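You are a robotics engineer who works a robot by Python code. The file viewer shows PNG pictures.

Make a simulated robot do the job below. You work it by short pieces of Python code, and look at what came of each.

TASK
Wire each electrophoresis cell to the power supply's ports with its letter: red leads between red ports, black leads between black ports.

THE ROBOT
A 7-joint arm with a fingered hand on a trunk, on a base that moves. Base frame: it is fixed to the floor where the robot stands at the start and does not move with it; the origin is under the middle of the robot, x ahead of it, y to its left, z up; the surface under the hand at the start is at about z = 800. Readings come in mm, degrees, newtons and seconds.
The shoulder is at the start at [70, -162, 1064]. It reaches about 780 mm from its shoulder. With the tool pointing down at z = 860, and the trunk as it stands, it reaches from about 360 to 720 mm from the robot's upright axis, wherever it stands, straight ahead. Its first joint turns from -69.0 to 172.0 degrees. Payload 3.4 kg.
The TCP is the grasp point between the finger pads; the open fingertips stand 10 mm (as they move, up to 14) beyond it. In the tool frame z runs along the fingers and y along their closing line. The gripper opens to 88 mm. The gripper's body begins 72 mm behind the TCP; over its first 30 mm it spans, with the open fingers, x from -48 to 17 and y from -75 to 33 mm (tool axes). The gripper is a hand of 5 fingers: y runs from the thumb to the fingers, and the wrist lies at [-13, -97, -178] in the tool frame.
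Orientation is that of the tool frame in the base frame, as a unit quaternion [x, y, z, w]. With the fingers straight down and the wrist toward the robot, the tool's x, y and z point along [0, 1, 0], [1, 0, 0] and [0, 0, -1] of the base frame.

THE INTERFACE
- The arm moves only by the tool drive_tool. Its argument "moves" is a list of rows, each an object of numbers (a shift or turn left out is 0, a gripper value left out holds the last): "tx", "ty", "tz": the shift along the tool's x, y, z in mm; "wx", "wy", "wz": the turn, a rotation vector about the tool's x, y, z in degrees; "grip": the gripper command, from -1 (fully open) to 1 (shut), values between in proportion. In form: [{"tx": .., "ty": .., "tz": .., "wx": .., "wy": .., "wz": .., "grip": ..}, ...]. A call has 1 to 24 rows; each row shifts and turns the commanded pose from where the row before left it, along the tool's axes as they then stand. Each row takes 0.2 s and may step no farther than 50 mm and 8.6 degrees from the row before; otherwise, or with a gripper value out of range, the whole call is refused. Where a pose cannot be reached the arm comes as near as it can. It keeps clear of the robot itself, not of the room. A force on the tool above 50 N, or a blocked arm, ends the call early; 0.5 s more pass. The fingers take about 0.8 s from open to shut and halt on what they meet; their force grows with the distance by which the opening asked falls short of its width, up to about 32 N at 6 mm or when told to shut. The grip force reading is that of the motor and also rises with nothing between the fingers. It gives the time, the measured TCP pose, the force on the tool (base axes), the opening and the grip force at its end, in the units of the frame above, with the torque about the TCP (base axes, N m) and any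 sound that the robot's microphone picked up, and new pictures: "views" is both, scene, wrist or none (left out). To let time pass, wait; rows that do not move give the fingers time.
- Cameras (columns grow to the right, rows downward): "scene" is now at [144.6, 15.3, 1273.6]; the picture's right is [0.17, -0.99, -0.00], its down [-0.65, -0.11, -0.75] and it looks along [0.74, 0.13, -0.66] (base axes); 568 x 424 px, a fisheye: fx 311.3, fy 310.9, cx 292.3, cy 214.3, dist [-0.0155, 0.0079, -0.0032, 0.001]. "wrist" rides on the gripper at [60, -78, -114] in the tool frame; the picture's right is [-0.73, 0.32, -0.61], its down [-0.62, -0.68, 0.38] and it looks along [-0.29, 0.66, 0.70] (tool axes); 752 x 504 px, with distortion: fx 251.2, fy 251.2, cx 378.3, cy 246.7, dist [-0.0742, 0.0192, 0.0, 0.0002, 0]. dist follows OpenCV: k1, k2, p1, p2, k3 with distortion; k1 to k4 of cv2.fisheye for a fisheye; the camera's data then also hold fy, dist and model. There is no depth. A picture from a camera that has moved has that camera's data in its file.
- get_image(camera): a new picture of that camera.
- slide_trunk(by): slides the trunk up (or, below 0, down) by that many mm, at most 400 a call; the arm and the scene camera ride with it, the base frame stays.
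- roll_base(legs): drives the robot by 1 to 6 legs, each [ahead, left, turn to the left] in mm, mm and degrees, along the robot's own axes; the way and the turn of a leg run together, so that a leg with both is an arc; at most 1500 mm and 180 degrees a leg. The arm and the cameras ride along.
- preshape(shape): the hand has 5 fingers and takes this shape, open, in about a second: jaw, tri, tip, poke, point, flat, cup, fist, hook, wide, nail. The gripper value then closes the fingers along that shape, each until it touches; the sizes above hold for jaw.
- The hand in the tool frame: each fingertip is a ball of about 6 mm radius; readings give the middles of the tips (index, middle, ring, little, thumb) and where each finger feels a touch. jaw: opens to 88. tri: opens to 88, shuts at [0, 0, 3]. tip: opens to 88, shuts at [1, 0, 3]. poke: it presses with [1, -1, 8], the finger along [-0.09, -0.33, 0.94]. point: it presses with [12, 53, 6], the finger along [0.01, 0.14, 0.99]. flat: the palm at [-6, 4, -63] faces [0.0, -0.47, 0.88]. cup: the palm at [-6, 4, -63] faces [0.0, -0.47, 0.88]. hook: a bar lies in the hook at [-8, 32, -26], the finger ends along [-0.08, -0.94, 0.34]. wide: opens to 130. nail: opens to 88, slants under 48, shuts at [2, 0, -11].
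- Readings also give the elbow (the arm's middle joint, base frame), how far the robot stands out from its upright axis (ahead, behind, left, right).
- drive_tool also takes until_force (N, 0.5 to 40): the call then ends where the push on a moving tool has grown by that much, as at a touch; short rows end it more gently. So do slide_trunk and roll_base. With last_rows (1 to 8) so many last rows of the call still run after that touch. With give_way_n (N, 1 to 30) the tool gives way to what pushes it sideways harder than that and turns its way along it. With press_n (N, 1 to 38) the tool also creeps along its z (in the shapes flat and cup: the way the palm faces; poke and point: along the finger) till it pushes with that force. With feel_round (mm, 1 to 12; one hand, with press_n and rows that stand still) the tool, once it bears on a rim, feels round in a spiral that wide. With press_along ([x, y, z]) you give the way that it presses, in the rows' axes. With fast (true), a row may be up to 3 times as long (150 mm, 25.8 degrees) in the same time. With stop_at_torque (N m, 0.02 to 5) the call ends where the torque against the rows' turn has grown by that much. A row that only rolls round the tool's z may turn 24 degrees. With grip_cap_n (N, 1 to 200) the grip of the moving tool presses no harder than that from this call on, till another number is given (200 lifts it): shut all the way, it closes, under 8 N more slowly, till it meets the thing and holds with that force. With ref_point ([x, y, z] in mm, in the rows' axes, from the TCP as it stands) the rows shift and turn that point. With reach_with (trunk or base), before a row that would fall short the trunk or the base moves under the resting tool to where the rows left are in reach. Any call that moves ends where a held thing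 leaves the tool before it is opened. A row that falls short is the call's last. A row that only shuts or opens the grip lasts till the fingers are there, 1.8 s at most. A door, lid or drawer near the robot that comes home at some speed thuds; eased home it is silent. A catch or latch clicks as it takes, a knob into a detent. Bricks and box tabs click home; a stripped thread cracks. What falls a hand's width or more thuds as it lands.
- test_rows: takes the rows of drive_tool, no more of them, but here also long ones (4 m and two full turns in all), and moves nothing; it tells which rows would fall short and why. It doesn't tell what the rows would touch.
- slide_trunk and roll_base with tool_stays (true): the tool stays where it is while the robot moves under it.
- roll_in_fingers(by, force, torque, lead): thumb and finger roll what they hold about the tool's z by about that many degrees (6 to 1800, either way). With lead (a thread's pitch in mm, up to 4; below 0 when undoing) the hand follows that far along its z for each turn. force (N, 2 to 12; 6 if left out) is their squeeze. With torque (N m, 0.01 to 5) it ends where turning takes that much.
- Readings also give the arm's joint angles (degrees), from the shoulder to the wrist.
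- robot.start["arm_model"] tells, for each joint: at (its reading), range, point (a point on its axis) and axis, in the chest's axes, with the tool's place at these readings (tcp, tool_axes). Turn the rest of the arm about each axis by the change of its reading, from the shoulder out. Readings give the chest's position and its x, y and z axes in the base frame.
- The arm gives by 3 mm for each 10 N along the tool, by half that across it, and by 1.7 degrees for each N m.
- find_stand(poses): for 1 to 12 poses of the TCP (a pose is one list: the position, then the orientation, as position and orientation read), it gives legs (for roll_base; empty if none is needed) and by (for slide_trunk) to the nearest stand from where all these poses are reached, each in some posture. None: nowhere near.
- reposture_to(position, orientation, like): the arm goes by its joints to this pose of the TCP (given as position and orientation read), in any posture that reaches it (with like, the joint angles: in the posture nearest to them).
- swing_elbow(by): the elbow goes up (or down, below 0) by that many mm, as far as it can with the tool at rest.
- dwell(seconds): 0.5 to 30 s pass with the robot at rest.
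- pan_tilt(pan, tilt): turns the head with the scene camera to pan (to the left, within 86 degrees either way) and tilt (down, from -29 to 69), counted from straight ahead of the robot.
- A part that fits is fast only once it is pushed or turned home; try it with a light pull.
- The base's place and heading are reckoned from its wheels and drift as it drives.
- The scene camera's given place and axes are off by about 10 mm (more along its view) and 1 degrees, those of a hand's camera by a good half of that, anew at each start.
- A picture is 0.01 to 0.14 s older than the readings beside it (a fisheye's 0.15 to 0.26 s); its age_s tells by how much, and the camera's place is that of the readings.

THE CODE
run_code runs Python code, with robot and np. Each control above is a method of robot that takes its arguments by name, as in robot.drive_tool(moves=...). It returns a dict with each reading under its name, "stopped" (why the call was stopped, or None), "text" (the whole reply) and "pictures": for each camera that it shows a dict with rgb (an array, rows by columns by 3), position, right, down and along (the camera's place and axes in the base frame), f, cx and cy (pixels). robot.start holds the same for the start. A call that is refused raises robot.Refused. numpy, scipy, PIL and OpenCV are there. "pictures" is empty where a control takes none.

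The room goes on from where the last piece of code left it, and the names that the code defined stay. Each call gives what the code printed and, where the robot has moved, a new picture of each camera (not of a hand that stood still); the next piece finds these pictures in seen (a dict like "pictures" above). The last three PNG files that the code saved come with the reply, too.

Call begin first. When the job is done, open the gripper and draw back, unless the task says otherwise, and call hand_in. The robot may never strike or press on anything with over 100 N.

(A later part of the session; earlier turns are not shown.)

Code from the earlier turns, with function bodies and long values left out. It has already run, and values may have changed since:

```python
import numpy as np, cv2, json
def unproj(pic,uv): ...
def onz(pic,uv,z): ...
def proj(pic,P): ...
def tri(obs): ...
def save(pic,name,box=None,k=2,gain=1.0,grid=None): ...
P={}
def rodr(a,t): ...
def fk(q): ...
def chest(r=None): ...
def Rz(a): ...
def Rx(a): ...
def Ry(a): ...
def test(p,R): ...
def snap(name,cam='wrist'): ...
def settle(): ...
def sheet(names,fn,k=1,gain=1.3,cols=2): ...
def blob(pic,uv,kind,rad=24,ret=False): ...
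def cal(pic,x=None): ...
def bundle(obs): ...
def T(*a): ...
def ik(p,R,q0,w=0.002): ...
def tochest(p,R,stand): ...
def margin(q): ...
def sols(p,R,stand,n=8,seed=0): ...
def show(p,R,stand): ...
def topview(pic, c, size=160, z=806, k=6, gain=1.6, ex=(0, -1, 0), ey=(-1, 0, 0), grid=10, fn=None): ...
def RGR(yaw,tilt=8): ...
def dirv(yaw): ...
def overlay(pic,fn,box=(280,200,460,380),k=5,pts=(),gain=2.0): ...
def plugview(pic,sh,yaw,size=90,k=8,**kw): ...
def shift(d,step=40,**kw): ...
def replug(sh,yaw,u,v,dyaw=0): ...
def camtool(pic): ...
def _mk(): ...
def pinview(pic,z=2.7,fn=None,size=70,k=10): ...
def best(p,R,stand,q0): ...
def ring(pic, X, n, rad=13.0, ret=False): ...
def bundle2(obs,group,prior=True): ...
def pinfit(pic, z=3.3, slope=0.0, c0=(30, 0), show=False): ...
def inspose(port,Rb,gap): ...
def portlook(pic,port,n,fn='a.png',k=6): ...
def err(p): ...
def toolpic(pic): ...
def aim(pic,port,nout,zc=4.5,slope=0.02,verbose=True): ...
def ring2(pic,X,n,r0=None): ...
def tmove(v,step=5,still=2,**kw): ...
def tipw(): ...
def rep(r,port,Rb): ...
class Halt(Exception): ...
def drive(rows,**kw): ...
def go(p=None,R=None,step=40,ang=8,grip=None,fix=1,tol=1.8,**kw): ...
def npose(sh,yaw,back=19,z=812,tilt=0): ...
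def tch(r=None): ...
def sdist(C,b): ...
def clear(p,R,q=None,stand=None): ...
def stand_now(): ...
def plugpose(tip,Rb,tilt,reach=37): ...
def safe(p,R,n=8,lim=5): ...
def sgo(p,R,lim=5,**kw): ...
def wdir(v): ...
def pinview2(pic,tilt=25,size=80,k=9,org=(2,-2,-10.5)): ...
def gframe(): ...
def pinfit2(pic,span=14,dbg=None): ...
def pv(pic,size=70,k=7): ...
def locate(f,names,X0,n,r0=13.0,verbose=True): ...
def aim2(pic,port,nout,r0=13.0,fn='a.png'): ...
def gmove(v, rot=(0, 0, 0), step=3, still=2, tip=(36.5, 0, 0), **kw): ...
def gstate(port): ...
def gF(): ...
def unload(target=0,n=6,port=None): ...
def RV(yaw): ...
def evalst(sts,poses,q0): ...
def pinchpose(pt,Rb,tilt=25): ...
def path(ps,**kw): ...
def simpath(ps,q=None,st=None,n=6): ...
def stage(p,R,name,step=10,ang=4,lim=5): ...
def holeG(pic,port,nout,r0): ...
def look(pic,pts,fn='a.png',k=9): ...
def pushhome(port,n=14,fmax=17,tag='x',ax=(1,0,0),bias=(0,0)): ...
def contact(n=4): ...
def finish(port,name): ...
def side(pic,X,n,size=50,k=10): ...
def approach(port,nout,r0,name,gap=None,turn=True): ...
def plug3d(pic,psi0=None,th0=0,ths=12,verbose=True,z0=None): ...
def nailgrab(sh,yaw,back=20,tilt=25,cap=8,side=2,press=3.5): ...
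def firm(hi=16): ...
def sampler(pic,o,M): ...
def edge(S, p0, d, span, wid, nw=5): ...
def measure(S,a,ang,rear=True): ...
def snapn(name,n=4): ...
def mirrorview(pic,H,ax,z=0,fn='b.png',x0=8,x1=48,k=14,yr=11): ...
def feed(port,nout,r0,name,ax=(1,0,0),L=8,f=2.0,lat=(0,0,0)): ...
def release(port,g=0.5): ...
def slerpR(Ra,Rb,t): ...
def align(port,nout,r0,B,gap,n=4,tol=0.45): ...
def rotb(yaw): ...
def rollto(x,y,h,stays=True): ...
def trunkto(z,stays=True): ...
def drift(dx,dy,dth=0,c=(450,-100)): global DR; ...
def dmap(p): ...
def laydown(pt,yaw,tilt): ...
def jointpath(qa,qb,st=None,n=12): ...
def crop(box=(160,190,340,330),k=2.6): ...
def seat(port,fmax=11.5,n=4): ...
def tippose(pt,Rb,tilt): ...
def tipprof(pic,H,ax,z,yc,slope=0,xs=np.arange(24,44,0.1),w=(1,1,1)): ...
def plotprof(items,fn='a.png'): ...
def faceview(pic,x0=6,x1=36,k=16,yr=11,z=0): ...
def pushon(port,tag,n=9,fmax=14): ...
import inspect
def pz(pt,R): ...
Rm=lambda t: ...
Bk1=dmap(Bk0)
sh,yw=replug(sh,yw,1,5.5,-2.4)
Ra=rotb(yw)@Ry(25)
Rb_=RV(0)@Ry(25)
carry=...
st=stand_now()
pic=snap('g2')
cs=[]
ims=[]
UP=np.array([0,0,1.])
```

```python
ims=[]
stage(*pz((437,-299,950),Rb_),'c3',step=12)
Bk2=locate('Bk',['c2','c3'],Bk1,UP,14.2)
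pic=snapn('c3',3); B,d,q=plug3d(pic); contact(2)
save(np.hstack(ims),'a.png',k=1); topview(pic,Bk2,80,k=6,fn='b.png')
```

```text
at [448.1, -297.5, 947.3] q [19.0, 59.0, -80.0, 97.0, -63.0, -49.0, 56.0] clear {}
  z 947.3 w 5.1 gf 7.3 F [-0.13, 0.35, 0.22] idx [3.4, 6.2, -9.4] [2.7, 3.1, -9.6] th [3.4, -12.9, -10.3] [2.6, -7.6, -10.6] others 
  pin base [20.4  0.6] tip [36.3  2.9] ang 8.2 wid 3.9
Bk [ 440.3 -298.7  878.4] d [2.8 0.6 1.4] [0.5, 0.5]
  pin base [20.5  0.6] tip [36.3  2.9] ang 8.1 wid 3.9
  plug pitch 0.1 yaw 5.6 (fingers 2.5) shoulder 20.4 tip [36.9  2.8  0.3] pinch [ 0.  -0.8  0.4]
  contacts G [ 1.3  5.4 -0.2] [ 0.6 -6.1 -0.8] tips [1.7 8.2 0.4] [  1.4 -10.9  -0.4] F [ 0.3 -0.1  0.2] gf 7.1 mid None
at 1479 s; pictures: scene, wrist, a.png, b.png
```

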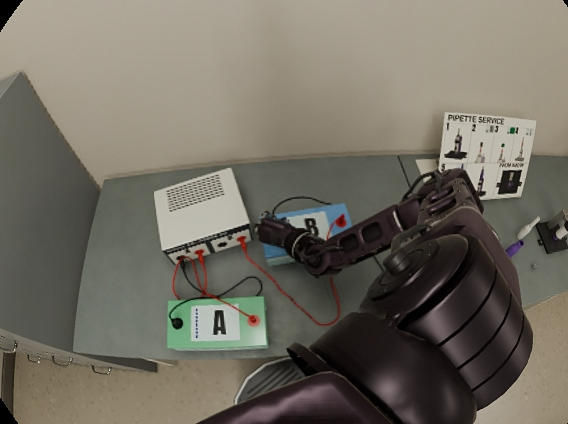

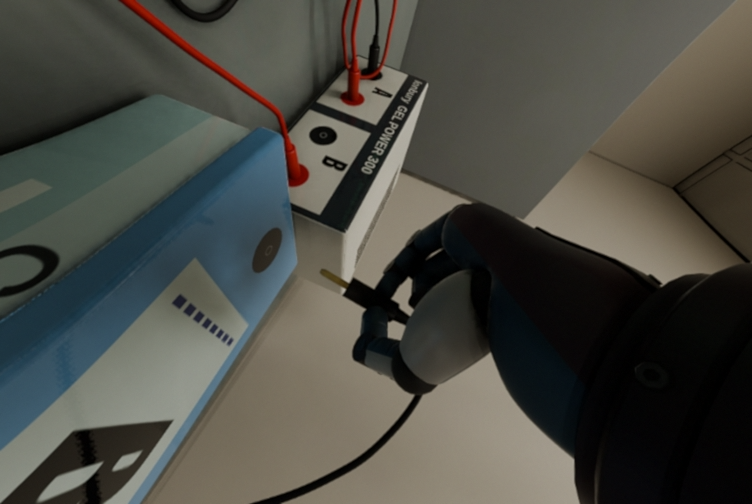

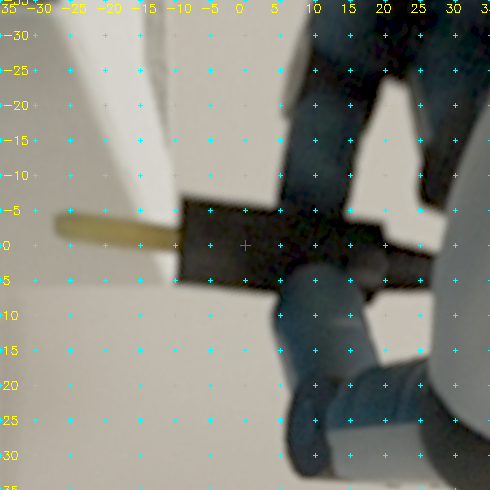

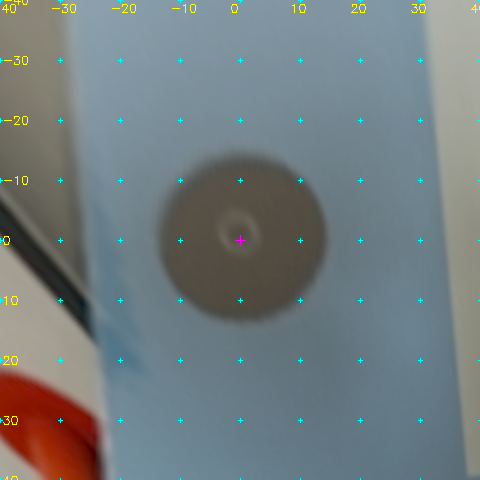

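```python
Rg=RV(0)@Rz(-6)
port=Bk2.copy()
p,R=pinchpose(port+[0,0,8]-Rg@B,Rg,25); sgo(p,R,step=6,ang=2); tch()
pic=snapn('al',8); H,ax=holeG(pic,port,UP,14.2); B,d,q=plug3d(pic)
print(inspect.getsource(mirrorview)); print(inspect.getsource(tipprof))
save(look(pic,[H,B],None,k=8),'a.png',k=1)
save(mirrorview(pic,H,ax,z=H[2],x0=16,x1=60,k=20,yr=9),'b.png',k=1)
```

```text
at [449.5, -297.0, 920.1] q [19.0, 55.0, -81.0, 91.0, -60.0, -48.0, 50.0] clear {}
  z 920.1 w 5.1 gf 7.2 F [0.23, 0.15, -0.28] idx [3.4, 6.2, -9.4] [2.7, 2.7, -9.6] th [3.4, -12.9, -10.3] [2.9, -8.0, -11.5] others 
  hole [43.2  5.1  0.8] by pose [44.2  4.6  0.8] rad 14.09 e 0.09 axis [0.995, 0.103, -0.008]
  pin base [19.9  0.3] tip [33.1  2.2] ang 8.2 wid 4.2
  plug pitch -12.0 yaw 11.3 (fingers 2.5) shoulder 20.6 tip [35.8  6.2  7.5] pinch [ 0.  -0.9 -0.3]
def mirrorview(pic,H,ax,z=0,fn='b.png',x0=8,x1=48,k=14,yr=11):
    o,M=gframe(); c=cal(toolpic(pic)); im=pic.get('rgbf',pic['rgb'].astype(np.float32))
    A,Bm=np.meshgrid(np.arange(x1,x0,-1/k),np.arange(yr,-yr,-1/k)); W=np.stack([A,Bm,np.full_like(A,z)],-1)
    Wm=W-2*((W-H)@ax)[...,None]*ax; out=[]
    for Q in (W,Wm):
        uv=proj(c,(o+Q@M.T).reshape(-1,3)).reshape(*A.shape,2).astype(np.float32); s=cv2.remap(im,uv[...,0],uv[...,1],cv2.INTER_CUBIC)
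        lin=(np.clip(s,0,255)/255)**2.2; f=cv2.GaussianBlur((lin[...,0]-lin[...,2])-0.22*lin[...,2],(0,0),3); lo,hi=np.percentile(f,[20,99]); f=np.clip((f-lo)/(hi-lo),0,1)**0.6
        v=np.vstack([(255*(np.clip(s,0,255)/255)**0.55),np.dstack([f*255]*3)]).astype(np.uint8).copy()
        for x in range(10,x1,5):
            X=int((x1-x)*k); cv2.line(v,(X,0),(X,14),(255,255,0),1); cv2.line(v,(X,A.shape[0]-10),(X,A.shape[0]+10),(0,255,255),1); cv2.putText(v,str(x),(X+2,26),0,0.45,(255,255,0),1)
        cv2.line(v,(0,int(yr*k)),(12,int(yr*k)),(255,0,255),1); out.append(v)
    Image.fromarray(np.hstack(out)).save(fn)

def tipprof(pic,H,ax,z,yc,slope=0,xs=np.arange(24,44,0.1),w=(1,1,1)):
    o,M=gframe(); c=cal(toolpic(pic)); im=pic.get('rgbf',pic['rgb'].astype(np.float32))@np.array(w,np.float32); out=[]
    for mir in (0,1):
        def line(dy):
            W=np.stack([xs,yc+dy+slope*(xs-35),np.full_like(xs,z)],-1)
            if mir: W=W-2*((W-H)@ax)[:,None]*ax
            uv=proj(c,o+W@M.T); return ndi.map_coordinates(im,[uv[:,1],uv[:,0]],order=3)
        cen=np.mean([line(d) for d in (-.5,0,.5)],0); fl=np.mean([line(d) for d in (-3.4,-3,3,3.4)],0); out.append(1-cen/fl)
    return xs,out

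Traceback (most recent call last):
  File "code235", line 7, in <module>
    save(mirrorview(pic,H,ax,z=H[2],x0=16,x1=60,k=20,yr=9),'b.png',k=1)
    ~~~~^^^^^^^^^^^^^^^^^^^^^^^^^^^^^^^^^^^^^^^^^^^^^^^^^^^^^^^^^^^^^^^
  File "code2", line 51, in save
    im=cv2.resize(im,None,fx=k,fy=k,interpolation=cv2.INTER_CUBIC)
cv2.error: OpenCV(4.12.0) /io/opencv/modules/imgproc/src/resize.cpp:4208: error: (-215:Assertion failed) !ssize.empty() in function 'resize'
at 1481 s; pictures: scene, wrist, a.png, b.png
```

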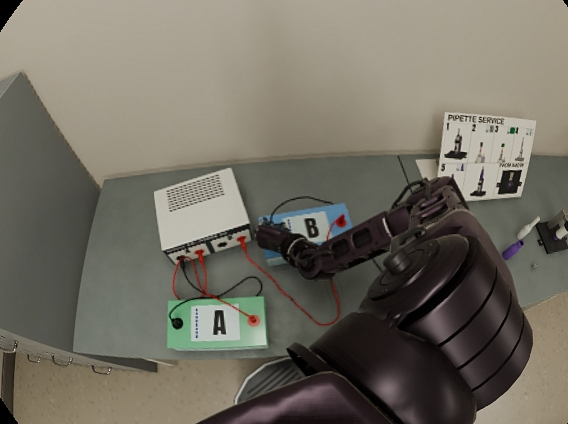

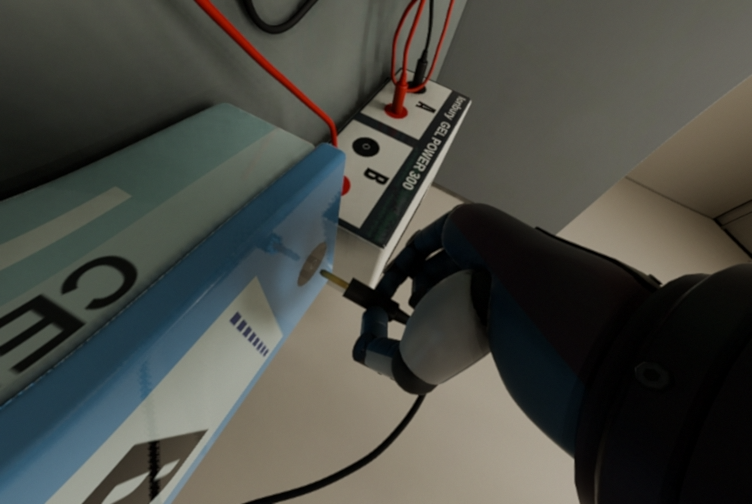

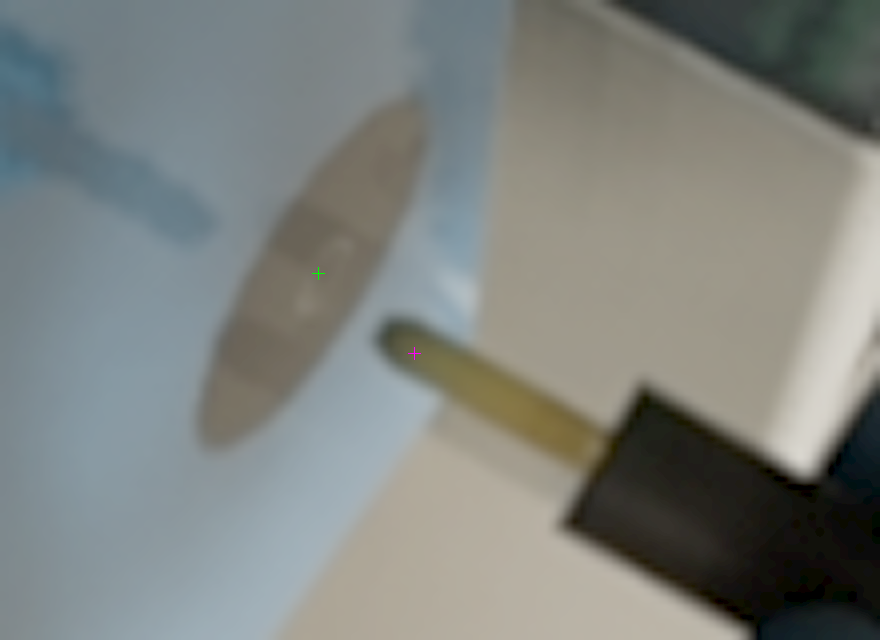

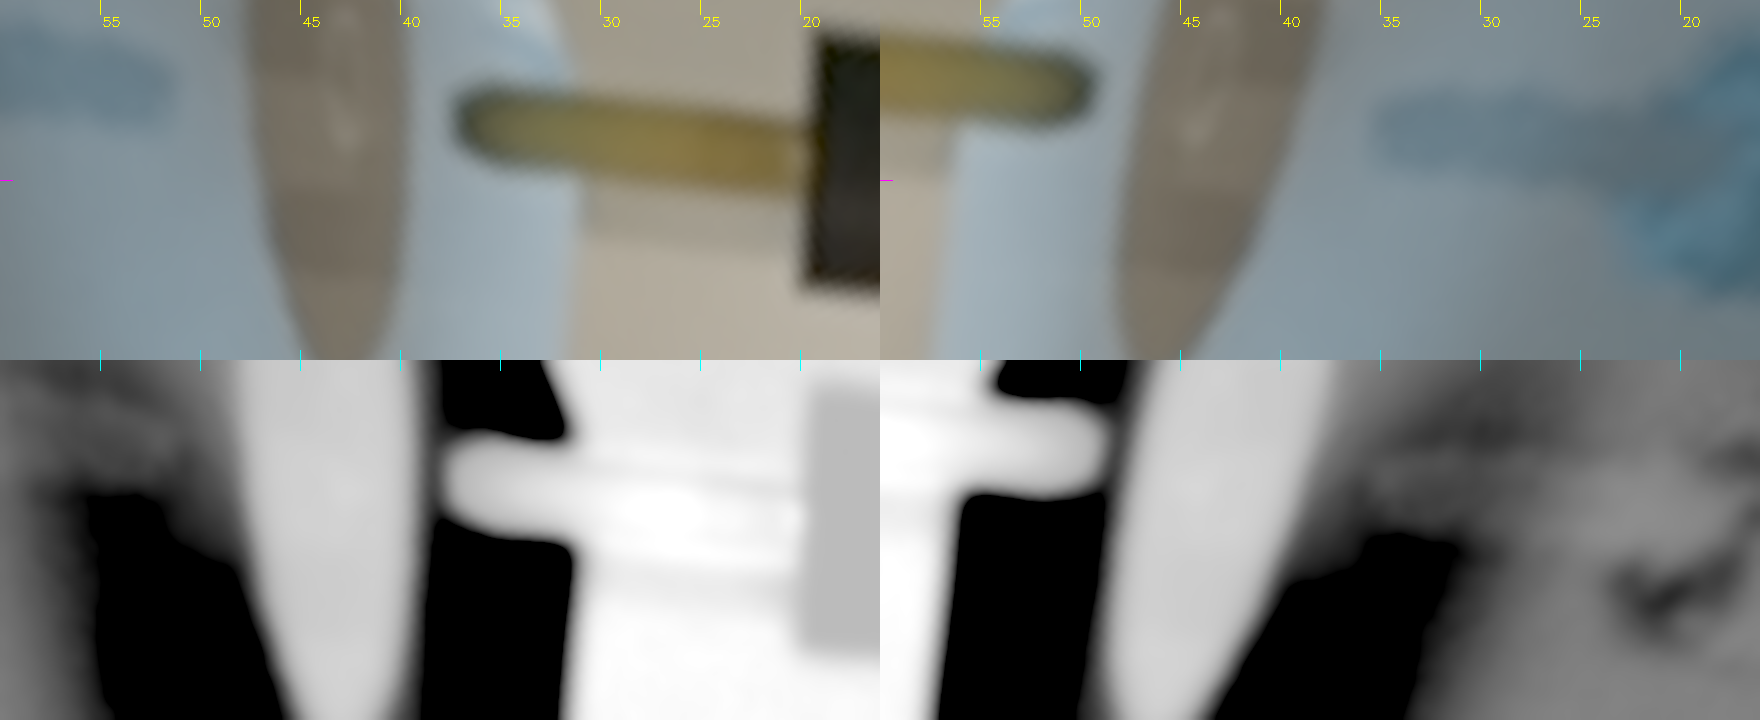

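```python
B=np.array([36.9,2.4,-0.3])
H,ax=align(port,UP,14.2,B,3.2)
pic=snapn('al',8); H,ax=holeG(pic,port,UP,14.2); pinfit2(pic)
save(look(pic,[H,B],None,k=8),'a.png',k=1)
mirrorview(pic,H,ax,z=H[2],x0=16,x1=50,k=20,yr=9)
```

```text
hole [43.2  5.1  0.8] by pose [44.2  4.6  0.8] rad 14.08 e 0.09 axis [0.995, 0.103, -0.008]
  hole [40.4  2.9 -2.1] by pose [42.   1.4 -1.6] rad 13.92 e 0.08 axis [0.995, 0.103, -0.008]
  hole [40.   3.8 -0.1] by pose [41.5  1.8  0.8] rad 14.06 e 0.09 axis [0.995, 0.103, -0.008]
  hole [39.6  1.9 -0.9] by pose [41.1  0.7 -0.6] rad 13.92 e 0.09 axis [0.995, 0.103, -0.008]
  off [ 2.7 -0.5 -0.6]
  hole [40.3  3.2  0.4] by pose [41.9  1.9  0.8] rad 14.00 e 0.08 axis [0.995, 0.103, -0.008]
  pin base [18.9 -1.6] tip [33.1 -1.4] ang 1.0 wid 4.0
at 1485 s; pictures: scene, wrist, a.png, b.png
```

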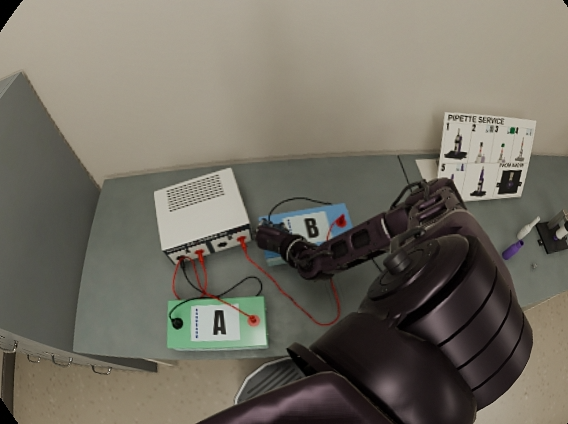

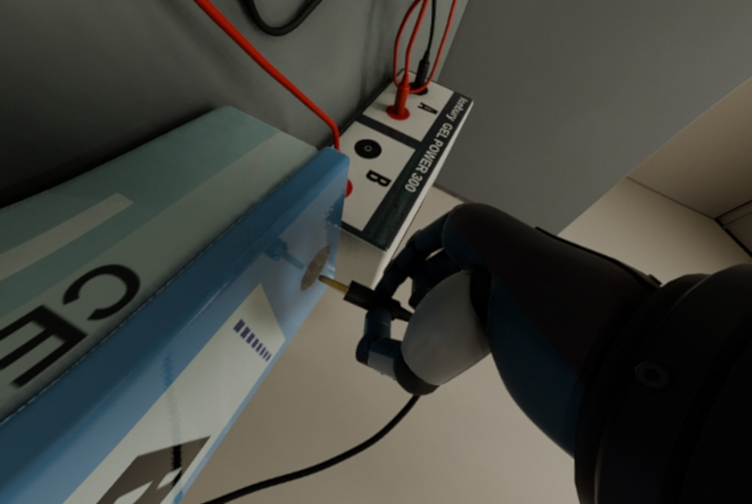

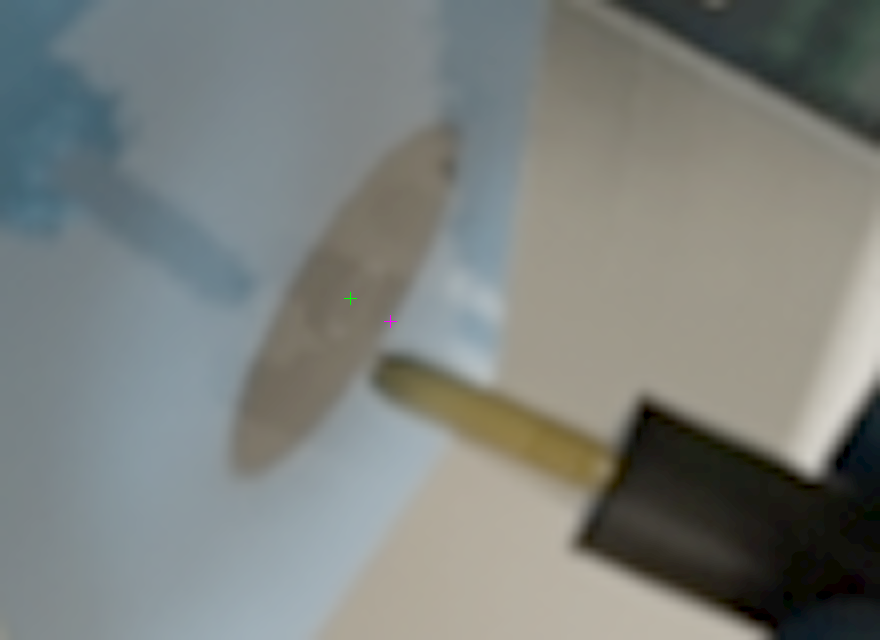

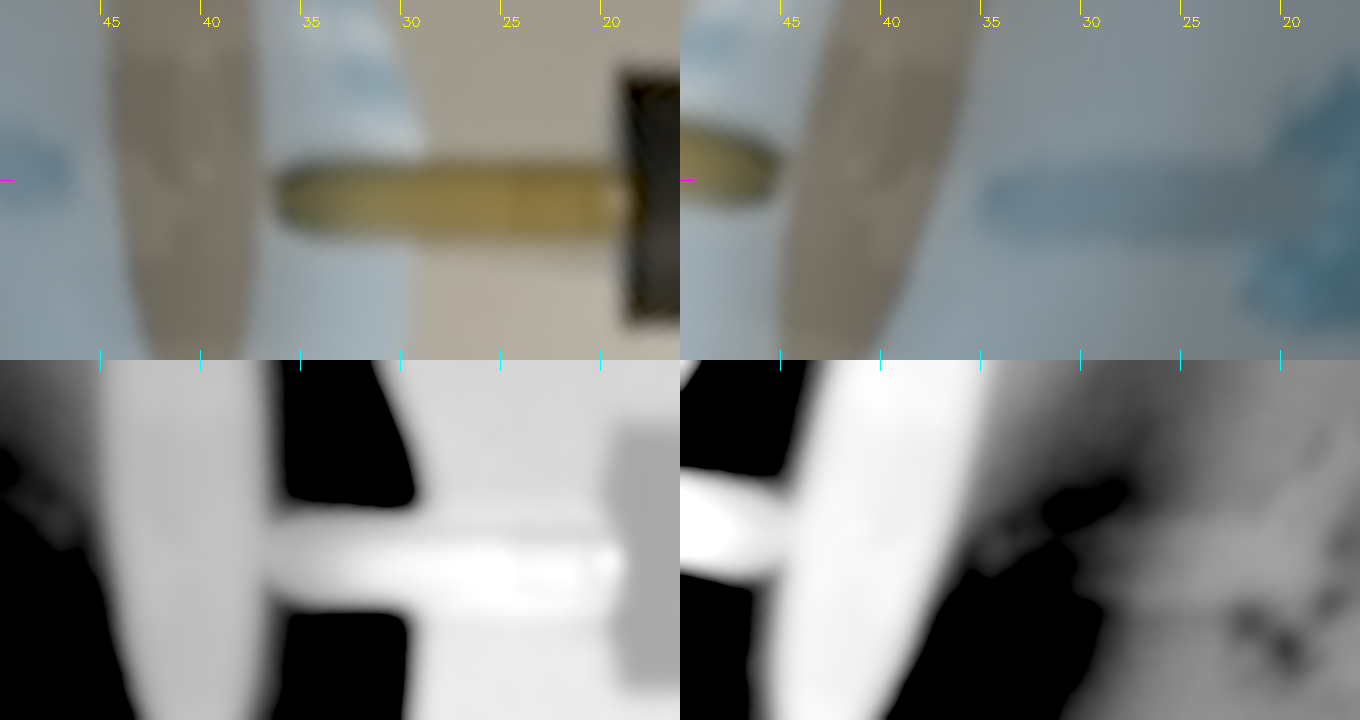

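```python
def tipnow(pic,z=-0.4,L=17.3):
    a,b=pinfit2(pic); d=(b-a)/np.linalg.norm(b-a); t=a+L*d
    o,M=gframe(); c=cal(toolpic(pic)); cg=M.T@(c['position']-o); t=np.r_[t,0]; return cg+(t-cg)*(z-cg[2])/(-cg[2])
def align2(port,nout,r0,gap,z=-0.4,n=6,tol=0.5,g=0.7):
    for i in range(n):
        pic=snapn('al',3); H,ax=holeG(pic,port,nout,r0); B=tipnow(pic,z); off=H-B; lat=off-(off@ax)*ax; print('   lat',lat,'gap %.1f'%(off@ax))
        if (np.abs(lat).max()<tol and abs(off@ax-gap)<1.2) or i==n-1: break
        gmove(g*(off-gap*ax),step=1.5,still=3)
    return H,ax,B
gmove([0,2,0.5],rot=(0,0,3.5),step=1.5,still=3)
H,ax,B=align2(port,UP,14.2,3.0)
pic=snapn('al',8); H,ax=holeG(pic,port,UP,14.2); B=tipnow(pic); print(B); tch()
save(look(pic,[H,B],None,k=8),'a.png',k=1)
mirrorview(pic,H,ax,z=H[2],x0=16,x1=50,k=20,yr=9)
```

```text
hole [40.2  0.3 -0.8] by pose [41.6 -1.1 -0.4] rad 13.90 e 0.11 axis [0.999, 0.042, -0.004]
  pin base [18.9 -1.6] tip [32.4 -1.1] ang 2.0 wid 4.2
   lat [-0.1  1.4 -0.4] gap 4.1
  hole [39.8 -0.9 -0.7] by pose [41.3 -1.8 -0.6] rad 13.90 e 0.12 axis [0.999, 0.042, -0.004]
  pin base [19.5 -0.9] tip [31.   0.4] ang 6.5 wid 4.7
   lat [ 0.1 -1.8 -0.3] gap 3.2
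  hole [39.4  1.2  0.2] by pose [40.7 -0.1  0.6] rad 13.98 e 0.11 axis [0.999, 0.042, -0.007]
  pin base [19.9 -0.2] tip [31.7  1.5] ang 8.1 wid 4.3
   lat [ 0.  -0.9  0.6] gap 2.5
  hole [39.9  1.7  0.5] by pose [40.7  1.   0.7] rad 13.99 e 0.11 axis [0.999, 0.042, -0.004]
  pin base [19.9 -0.3] tip [31.3  1.4] ang 8.4 wid 4.5
   lat [ 0.  -0.4  0.9] gap 3.0
  hole [40.5  1.7 -1.4] by pose [42.1  0.6 -1.2] rad 14.06 e 0.09 axis [0.999, 0.042, -0.007]
  pin base [20.1 -2.3] tip [34.7 -2.2] ang 0.2 wid 4.0
   lat [-0.2  4.  -1. ] gap 3.4
  hole [40.2 -1.1 -0.2] by pose [41.5 -2.6  0.3] rad 13.93 e 0.11 axis [0.999, 0.042, -0.004]
  pin base [20.6 -1. ] tip [34.6 -0.1] ang 4.0 wid 3.9
   lat [ 0.1 -1.2  0.3] gap 2.4
  hole [40.2 -1.1 -0.1] by pose [41.5 -2.6  0.3] rad 13.91 e 0.11 axis [0.999, 0.042, -0.004]
  pin base [20.6 -1. ] tip [34.6 -0.1] ang 4.0 wid 3.9
[37.8 -0.1 -0.4]
  z 917.1 w 4.2 gf 7.0 F [-0.05, 0.31, -0.21] idx [4.6, 6.5, -10.6] [4.5, 3.2, -8.7] th [2.9, -12.1, -10.3] [1.8, -8.4, -10.2] others
at 1491 s; pictures: scene, wrist, a.png, b.png
```

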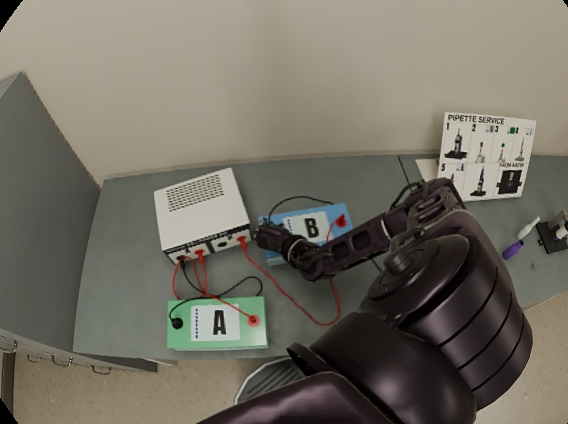

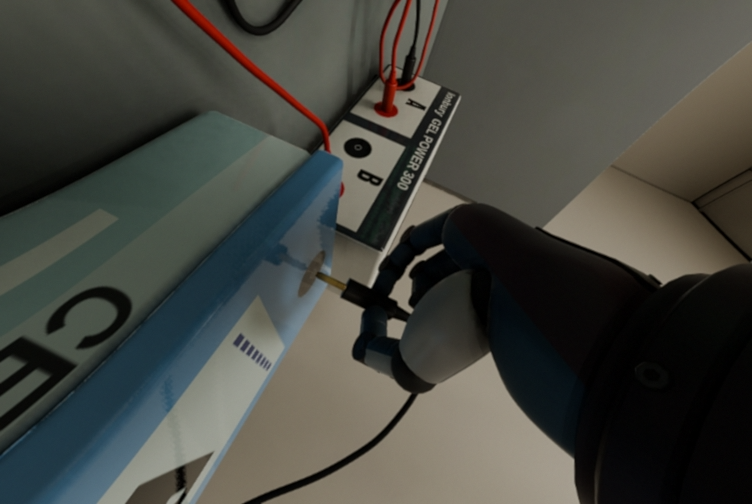

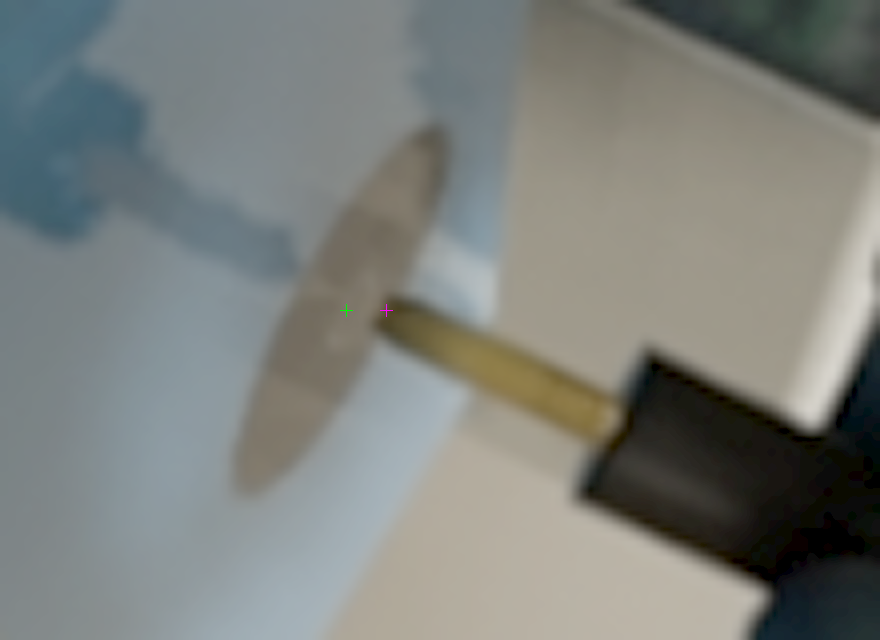

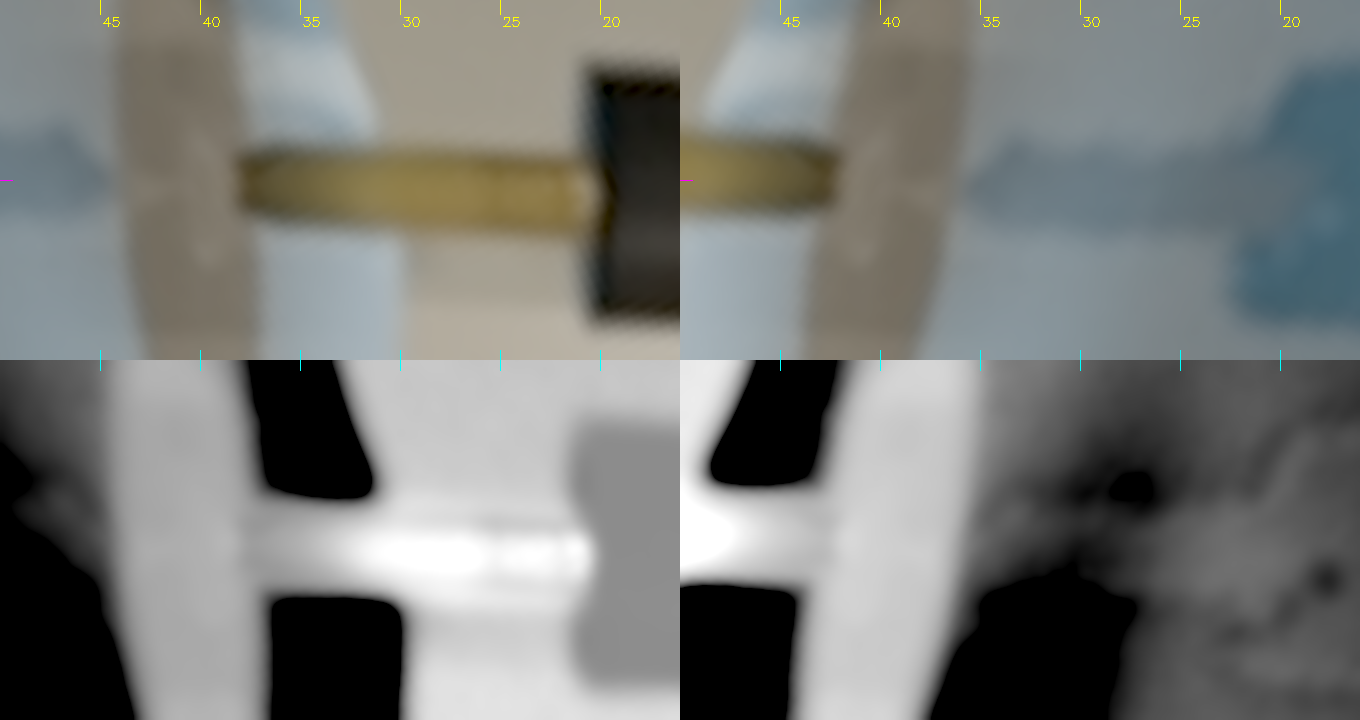

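```python
gmove([0.3,0.2,2.2],step=1.2,still=3)
pic=snapn('al',8); H,ax=holeG(pic,port,UP,14.2); B=tipnow(pic); print(B); tch()
save(look(pic,[H,B],None,k=8),'a.png',k=1)
mirrorview(pic,H,ax,z=H[2],x0=16,x1=50,k=20,yr=9)
```

```text
hole [39.2 -0.7 -2.9] by pose [41.4 -0.7 -3.5] rad 13.94 e 0.11 axis [0.999, 0.042, -0.007]
  pin base [20.6 -1.1] tip [33.9 -0.2] ang 3.9 wid 4.0
[37.8 -0.1 -0.4]
  z 917.1 w 4.2 gf 7.3 F [0.21, -0.23, -0.22] idx [4.6, 6.5, -10.6] [3.5, 2.3, -8.7] th [2.9, -12.1, -10.3] [3.1, -7.8, -9.1] others
at 1492 s; pictures: scene, wrist, a.png, b.png
```

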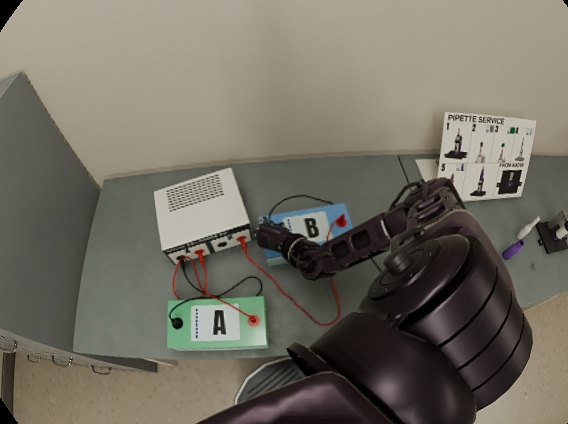

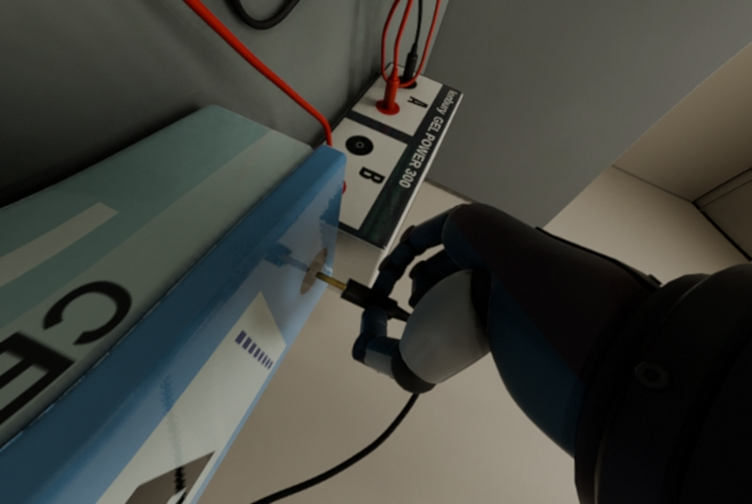

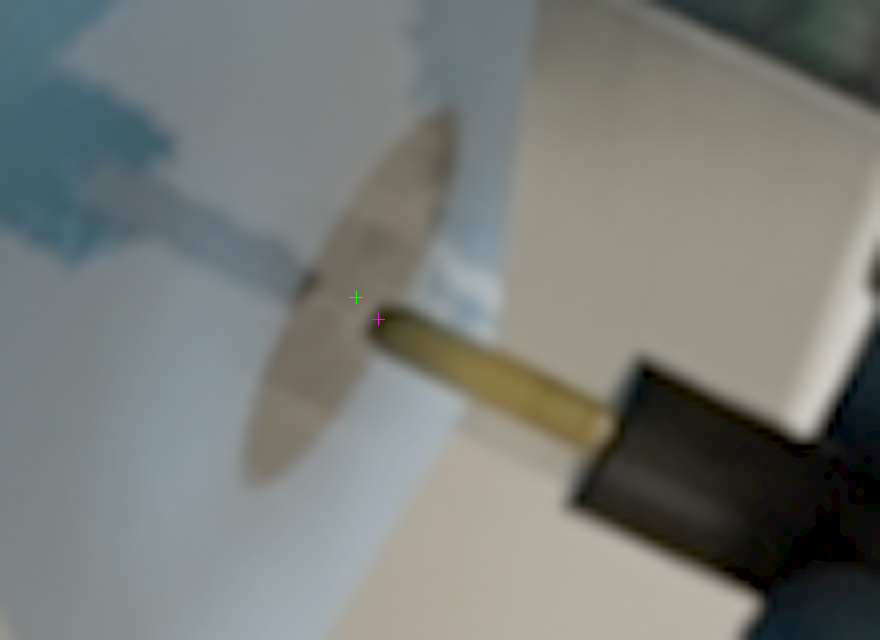

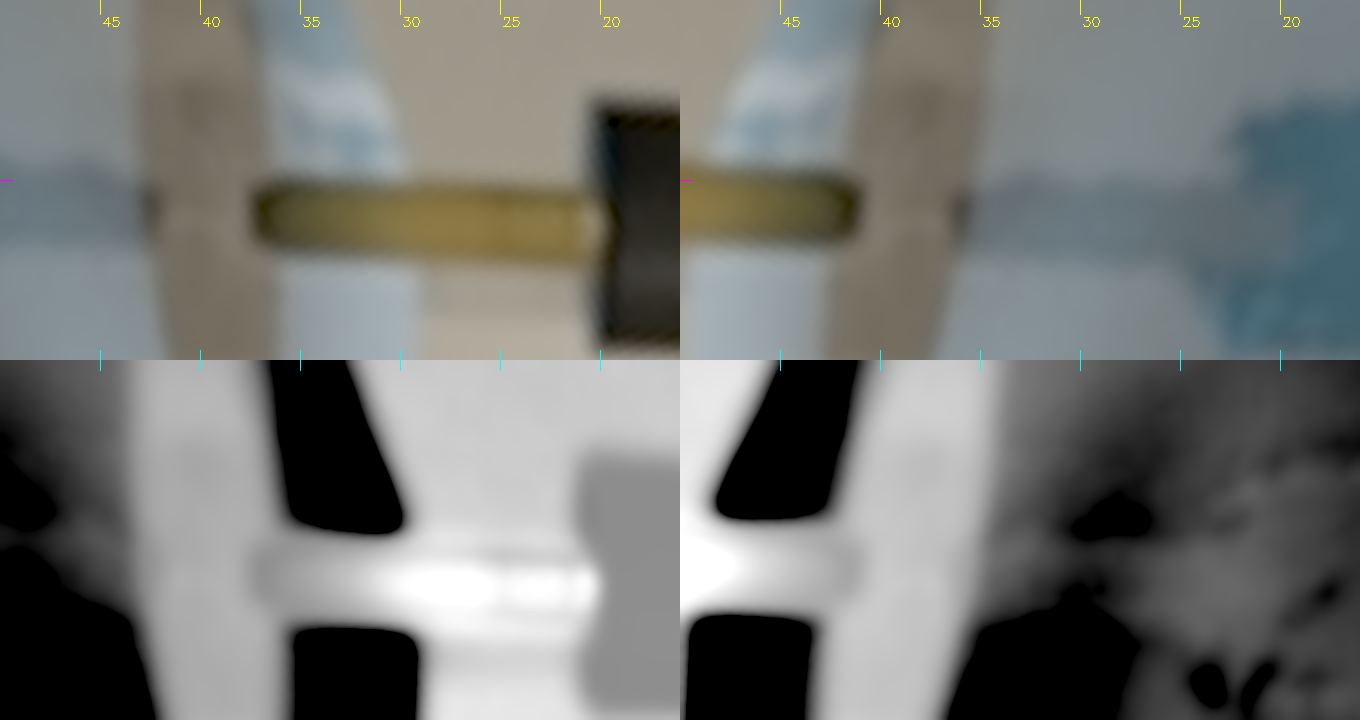

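```python
gmove([0,1.0,0.1],step=1.2,still=2)
H=feed(port,UP,14.2,'f1',ax,L=7.5); pinfit2(P['f1']); contact(2)
```

```text
[stop] stopped in row 8: the force on the tool changed by as much as was asked; the commanded pose now lies on the row's line, as far along as the tool got
  depth(pose) -1.6 F(along,across,down) [-1.7  0.6  0.5] gf 7.1 w 5.0 [[3.0, 2.9, -9.7], [4.1, -7.4, -11.5]] []
  hole [36.7 -1.4 -1.7] by pose [38.1 -2.3 -1.5] rad 14.05 e 0.10 axis [0.999, 0.042, -0.004]
  pin base [20.1  1.2] tip [33.7  4.2] ang 12.5 wid 4.1
  contacts G [1.4 4.8 0.4] [ 1.8 -5.9 -0.9] tips [ 1.1  8.8 -1.2] [  1.1 -10.2  -1.2] F [-1.  -0.1  0.2] gf 6.9 mid None
at 1498 s; pictures: scene, wrist, a.png
```

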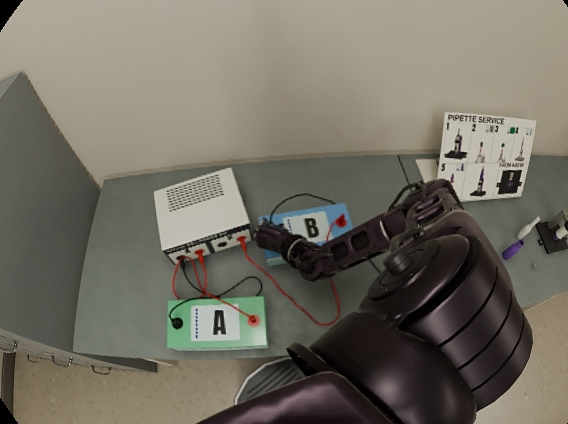

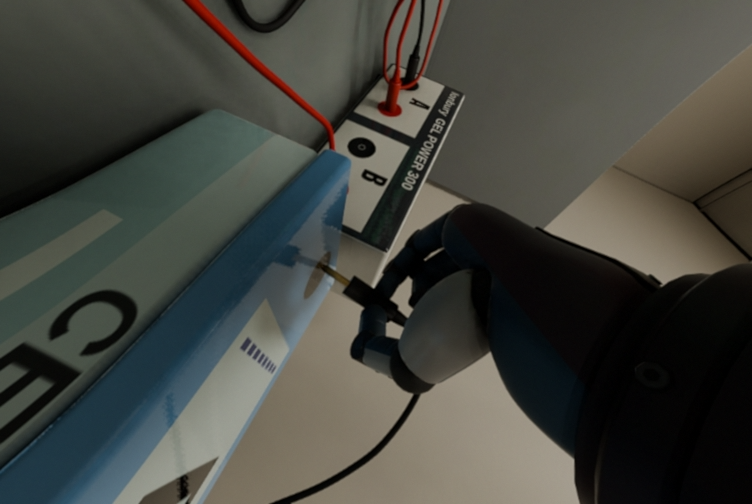

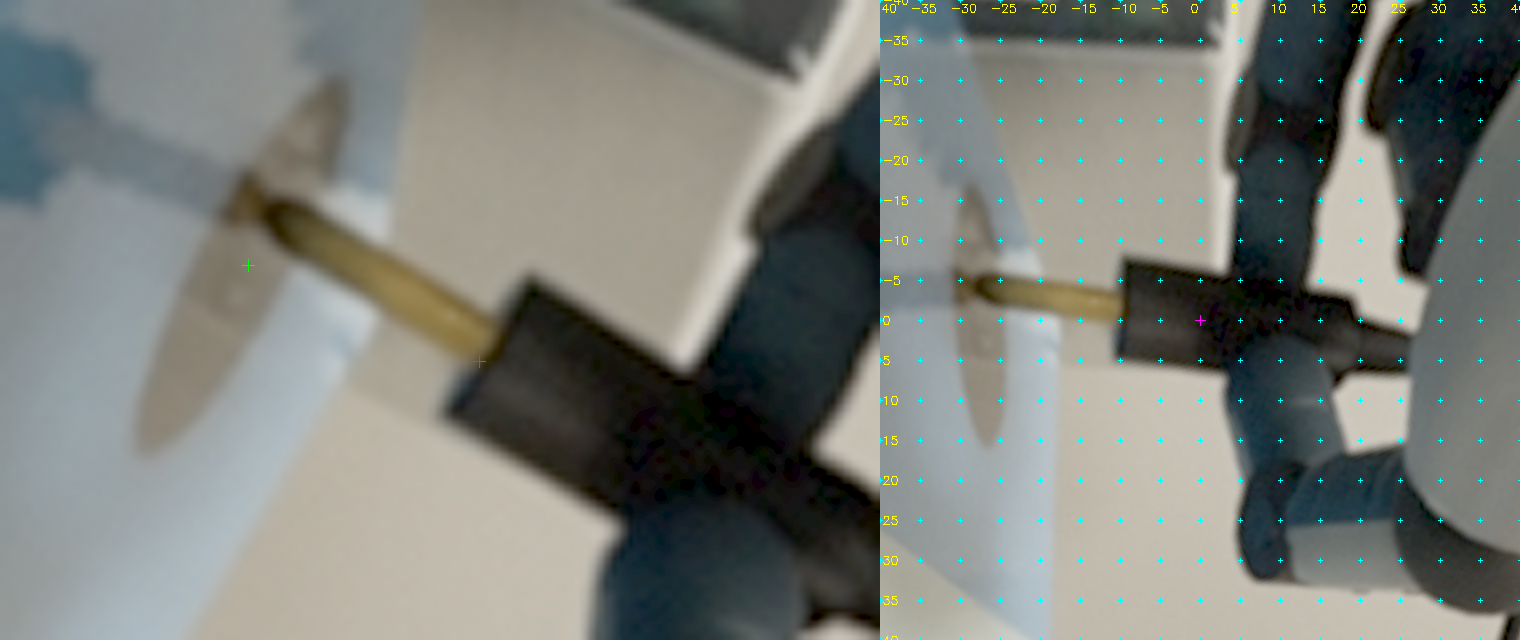

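```python
pic=snapn('al',8); H,ax=holeG(pic,port,UP,14.2); B=tipnow(pic); print(B)
mirrorview(pic,H,ax,z=H[2],x0=16,x1=50,k=20,yr=9)
def discview(pic,H,ax,k=18,R_=17):
    o,M=gframe(); c=cal(toolpic(pic)); im=pic.get('rgbf',pic['rgb'].astype(np.float32))
    ey=np.array([0,1,0.]);ey=ey-ax*(ey@ax);ey/=np.linalg.norm(ey);ez=np.cross(ax,ey)
    A,Bm=np.meshgrid(np.arange(R_,-R_,-1/k),np.arange(R_,-R_,-1/k)); W=H+A[...,None]*ey+Bm[...,None]*ez
    uv=proj(c,(o+W@M.T).reshape(-1,3)).reshape(*A.shape,2).astype(np.float32); s=cv2.remap(im,uv[...,0],uv[...,1],cv2.INTER_CUBIC)
    v=(255*(np.clip(s,0,255)/255)**0.6).astype(np.uint8).copy()
    for i in range(-15,16,5):
        X=int((R_-i)*k); cv2.putText(v,'y%d'%i,(X-10,12),0,0.4,(255,255,0),1); cv2.putText(v,'z%d'%i,(2,X+4),0,0.4,(255,255,0),1)
        for j in range(-15,16,5): cv2.drawMarker(v,(X,int((R_-j)*k)),(0,255,255) if i or j else (255,0,255),cv2.MARKER_CROSS,5 if i or j else 12,1)
    return v
save(discview(pic,H,ax),'a.png',k=1)
```

```text
hole [36.7 -1.4 -1.7] by pose [38.  -2.4 -1.5] rad 14.04 e 0.09 axis [0.999, 0.042, -0.004]
  pin base [  8.6 -12.1] tip [26.5 -9.8] ang 7.6 wid 5.2
[ 25.7 -10.   -0.4]
at 1498 s; pictures: b.png, a.png
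```

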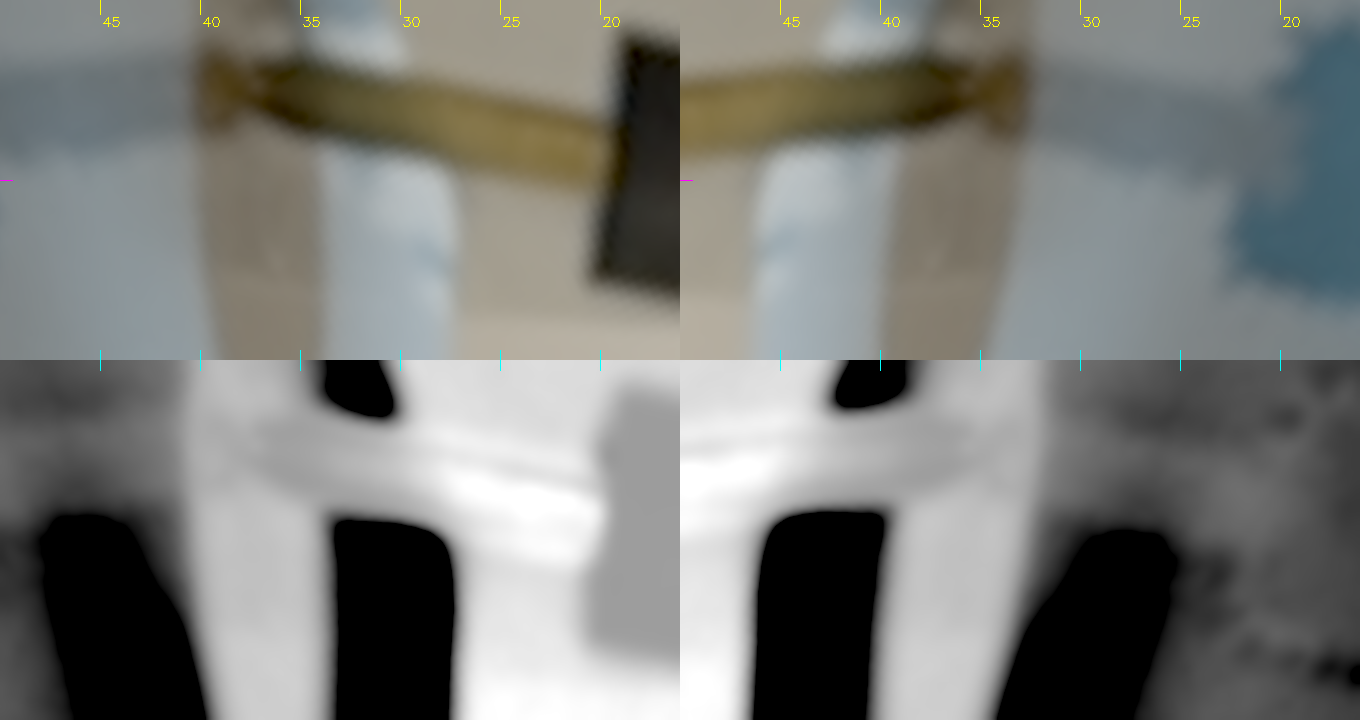

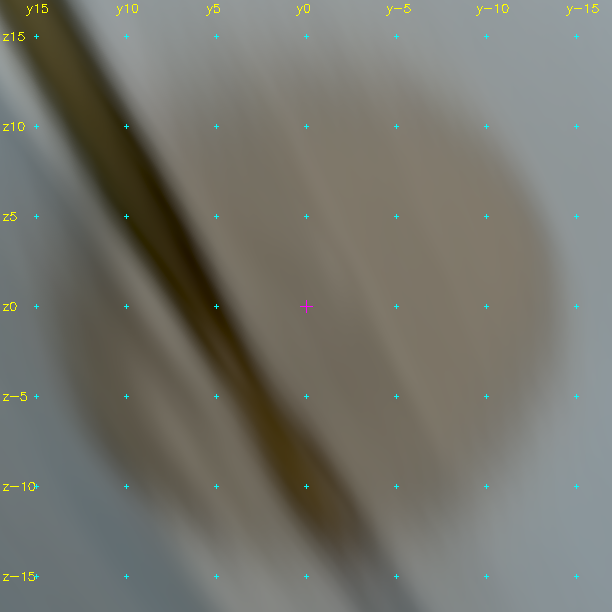

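```python
def chk(name='al'):
    pic=snapn(name,8); H,ax=holeG(pic,port,UP,14.2); pinfit2(pic,span=9); gstate(port)
    mirrorview(pic,H,ax,z=H[2],x0=16,x1=50,k=20,yr=9); save(np.hstack([discview(pic,H,ax),cv2.resize(pv(pic,68,9),(612,612))]),'a.png',k=1); return H,ax
gmove([-0.6,-4.2,2.8],step=0.8,still=3)
H,ax=chk()
```

```text
hole [36.9  2.  -5.7] by pose [37.8  1.  -5.4] rad 14.04 e 0.11 axis [0.999, 0.042, -0.007]
  pin base [19.6 -0.1] tip [32.5  2.3] ang 10.5 wid 4.5
  depth(pose) -1.3 F(along,across,down) [ 0.1 -0.1 -0.1] gf 7.3 w 4.7 [[3.4, 2.8, -8.4], [2.5, -7.4, -10.7]] []
at 1500 s; pictures: scene, wrist, b.png, a.png
```

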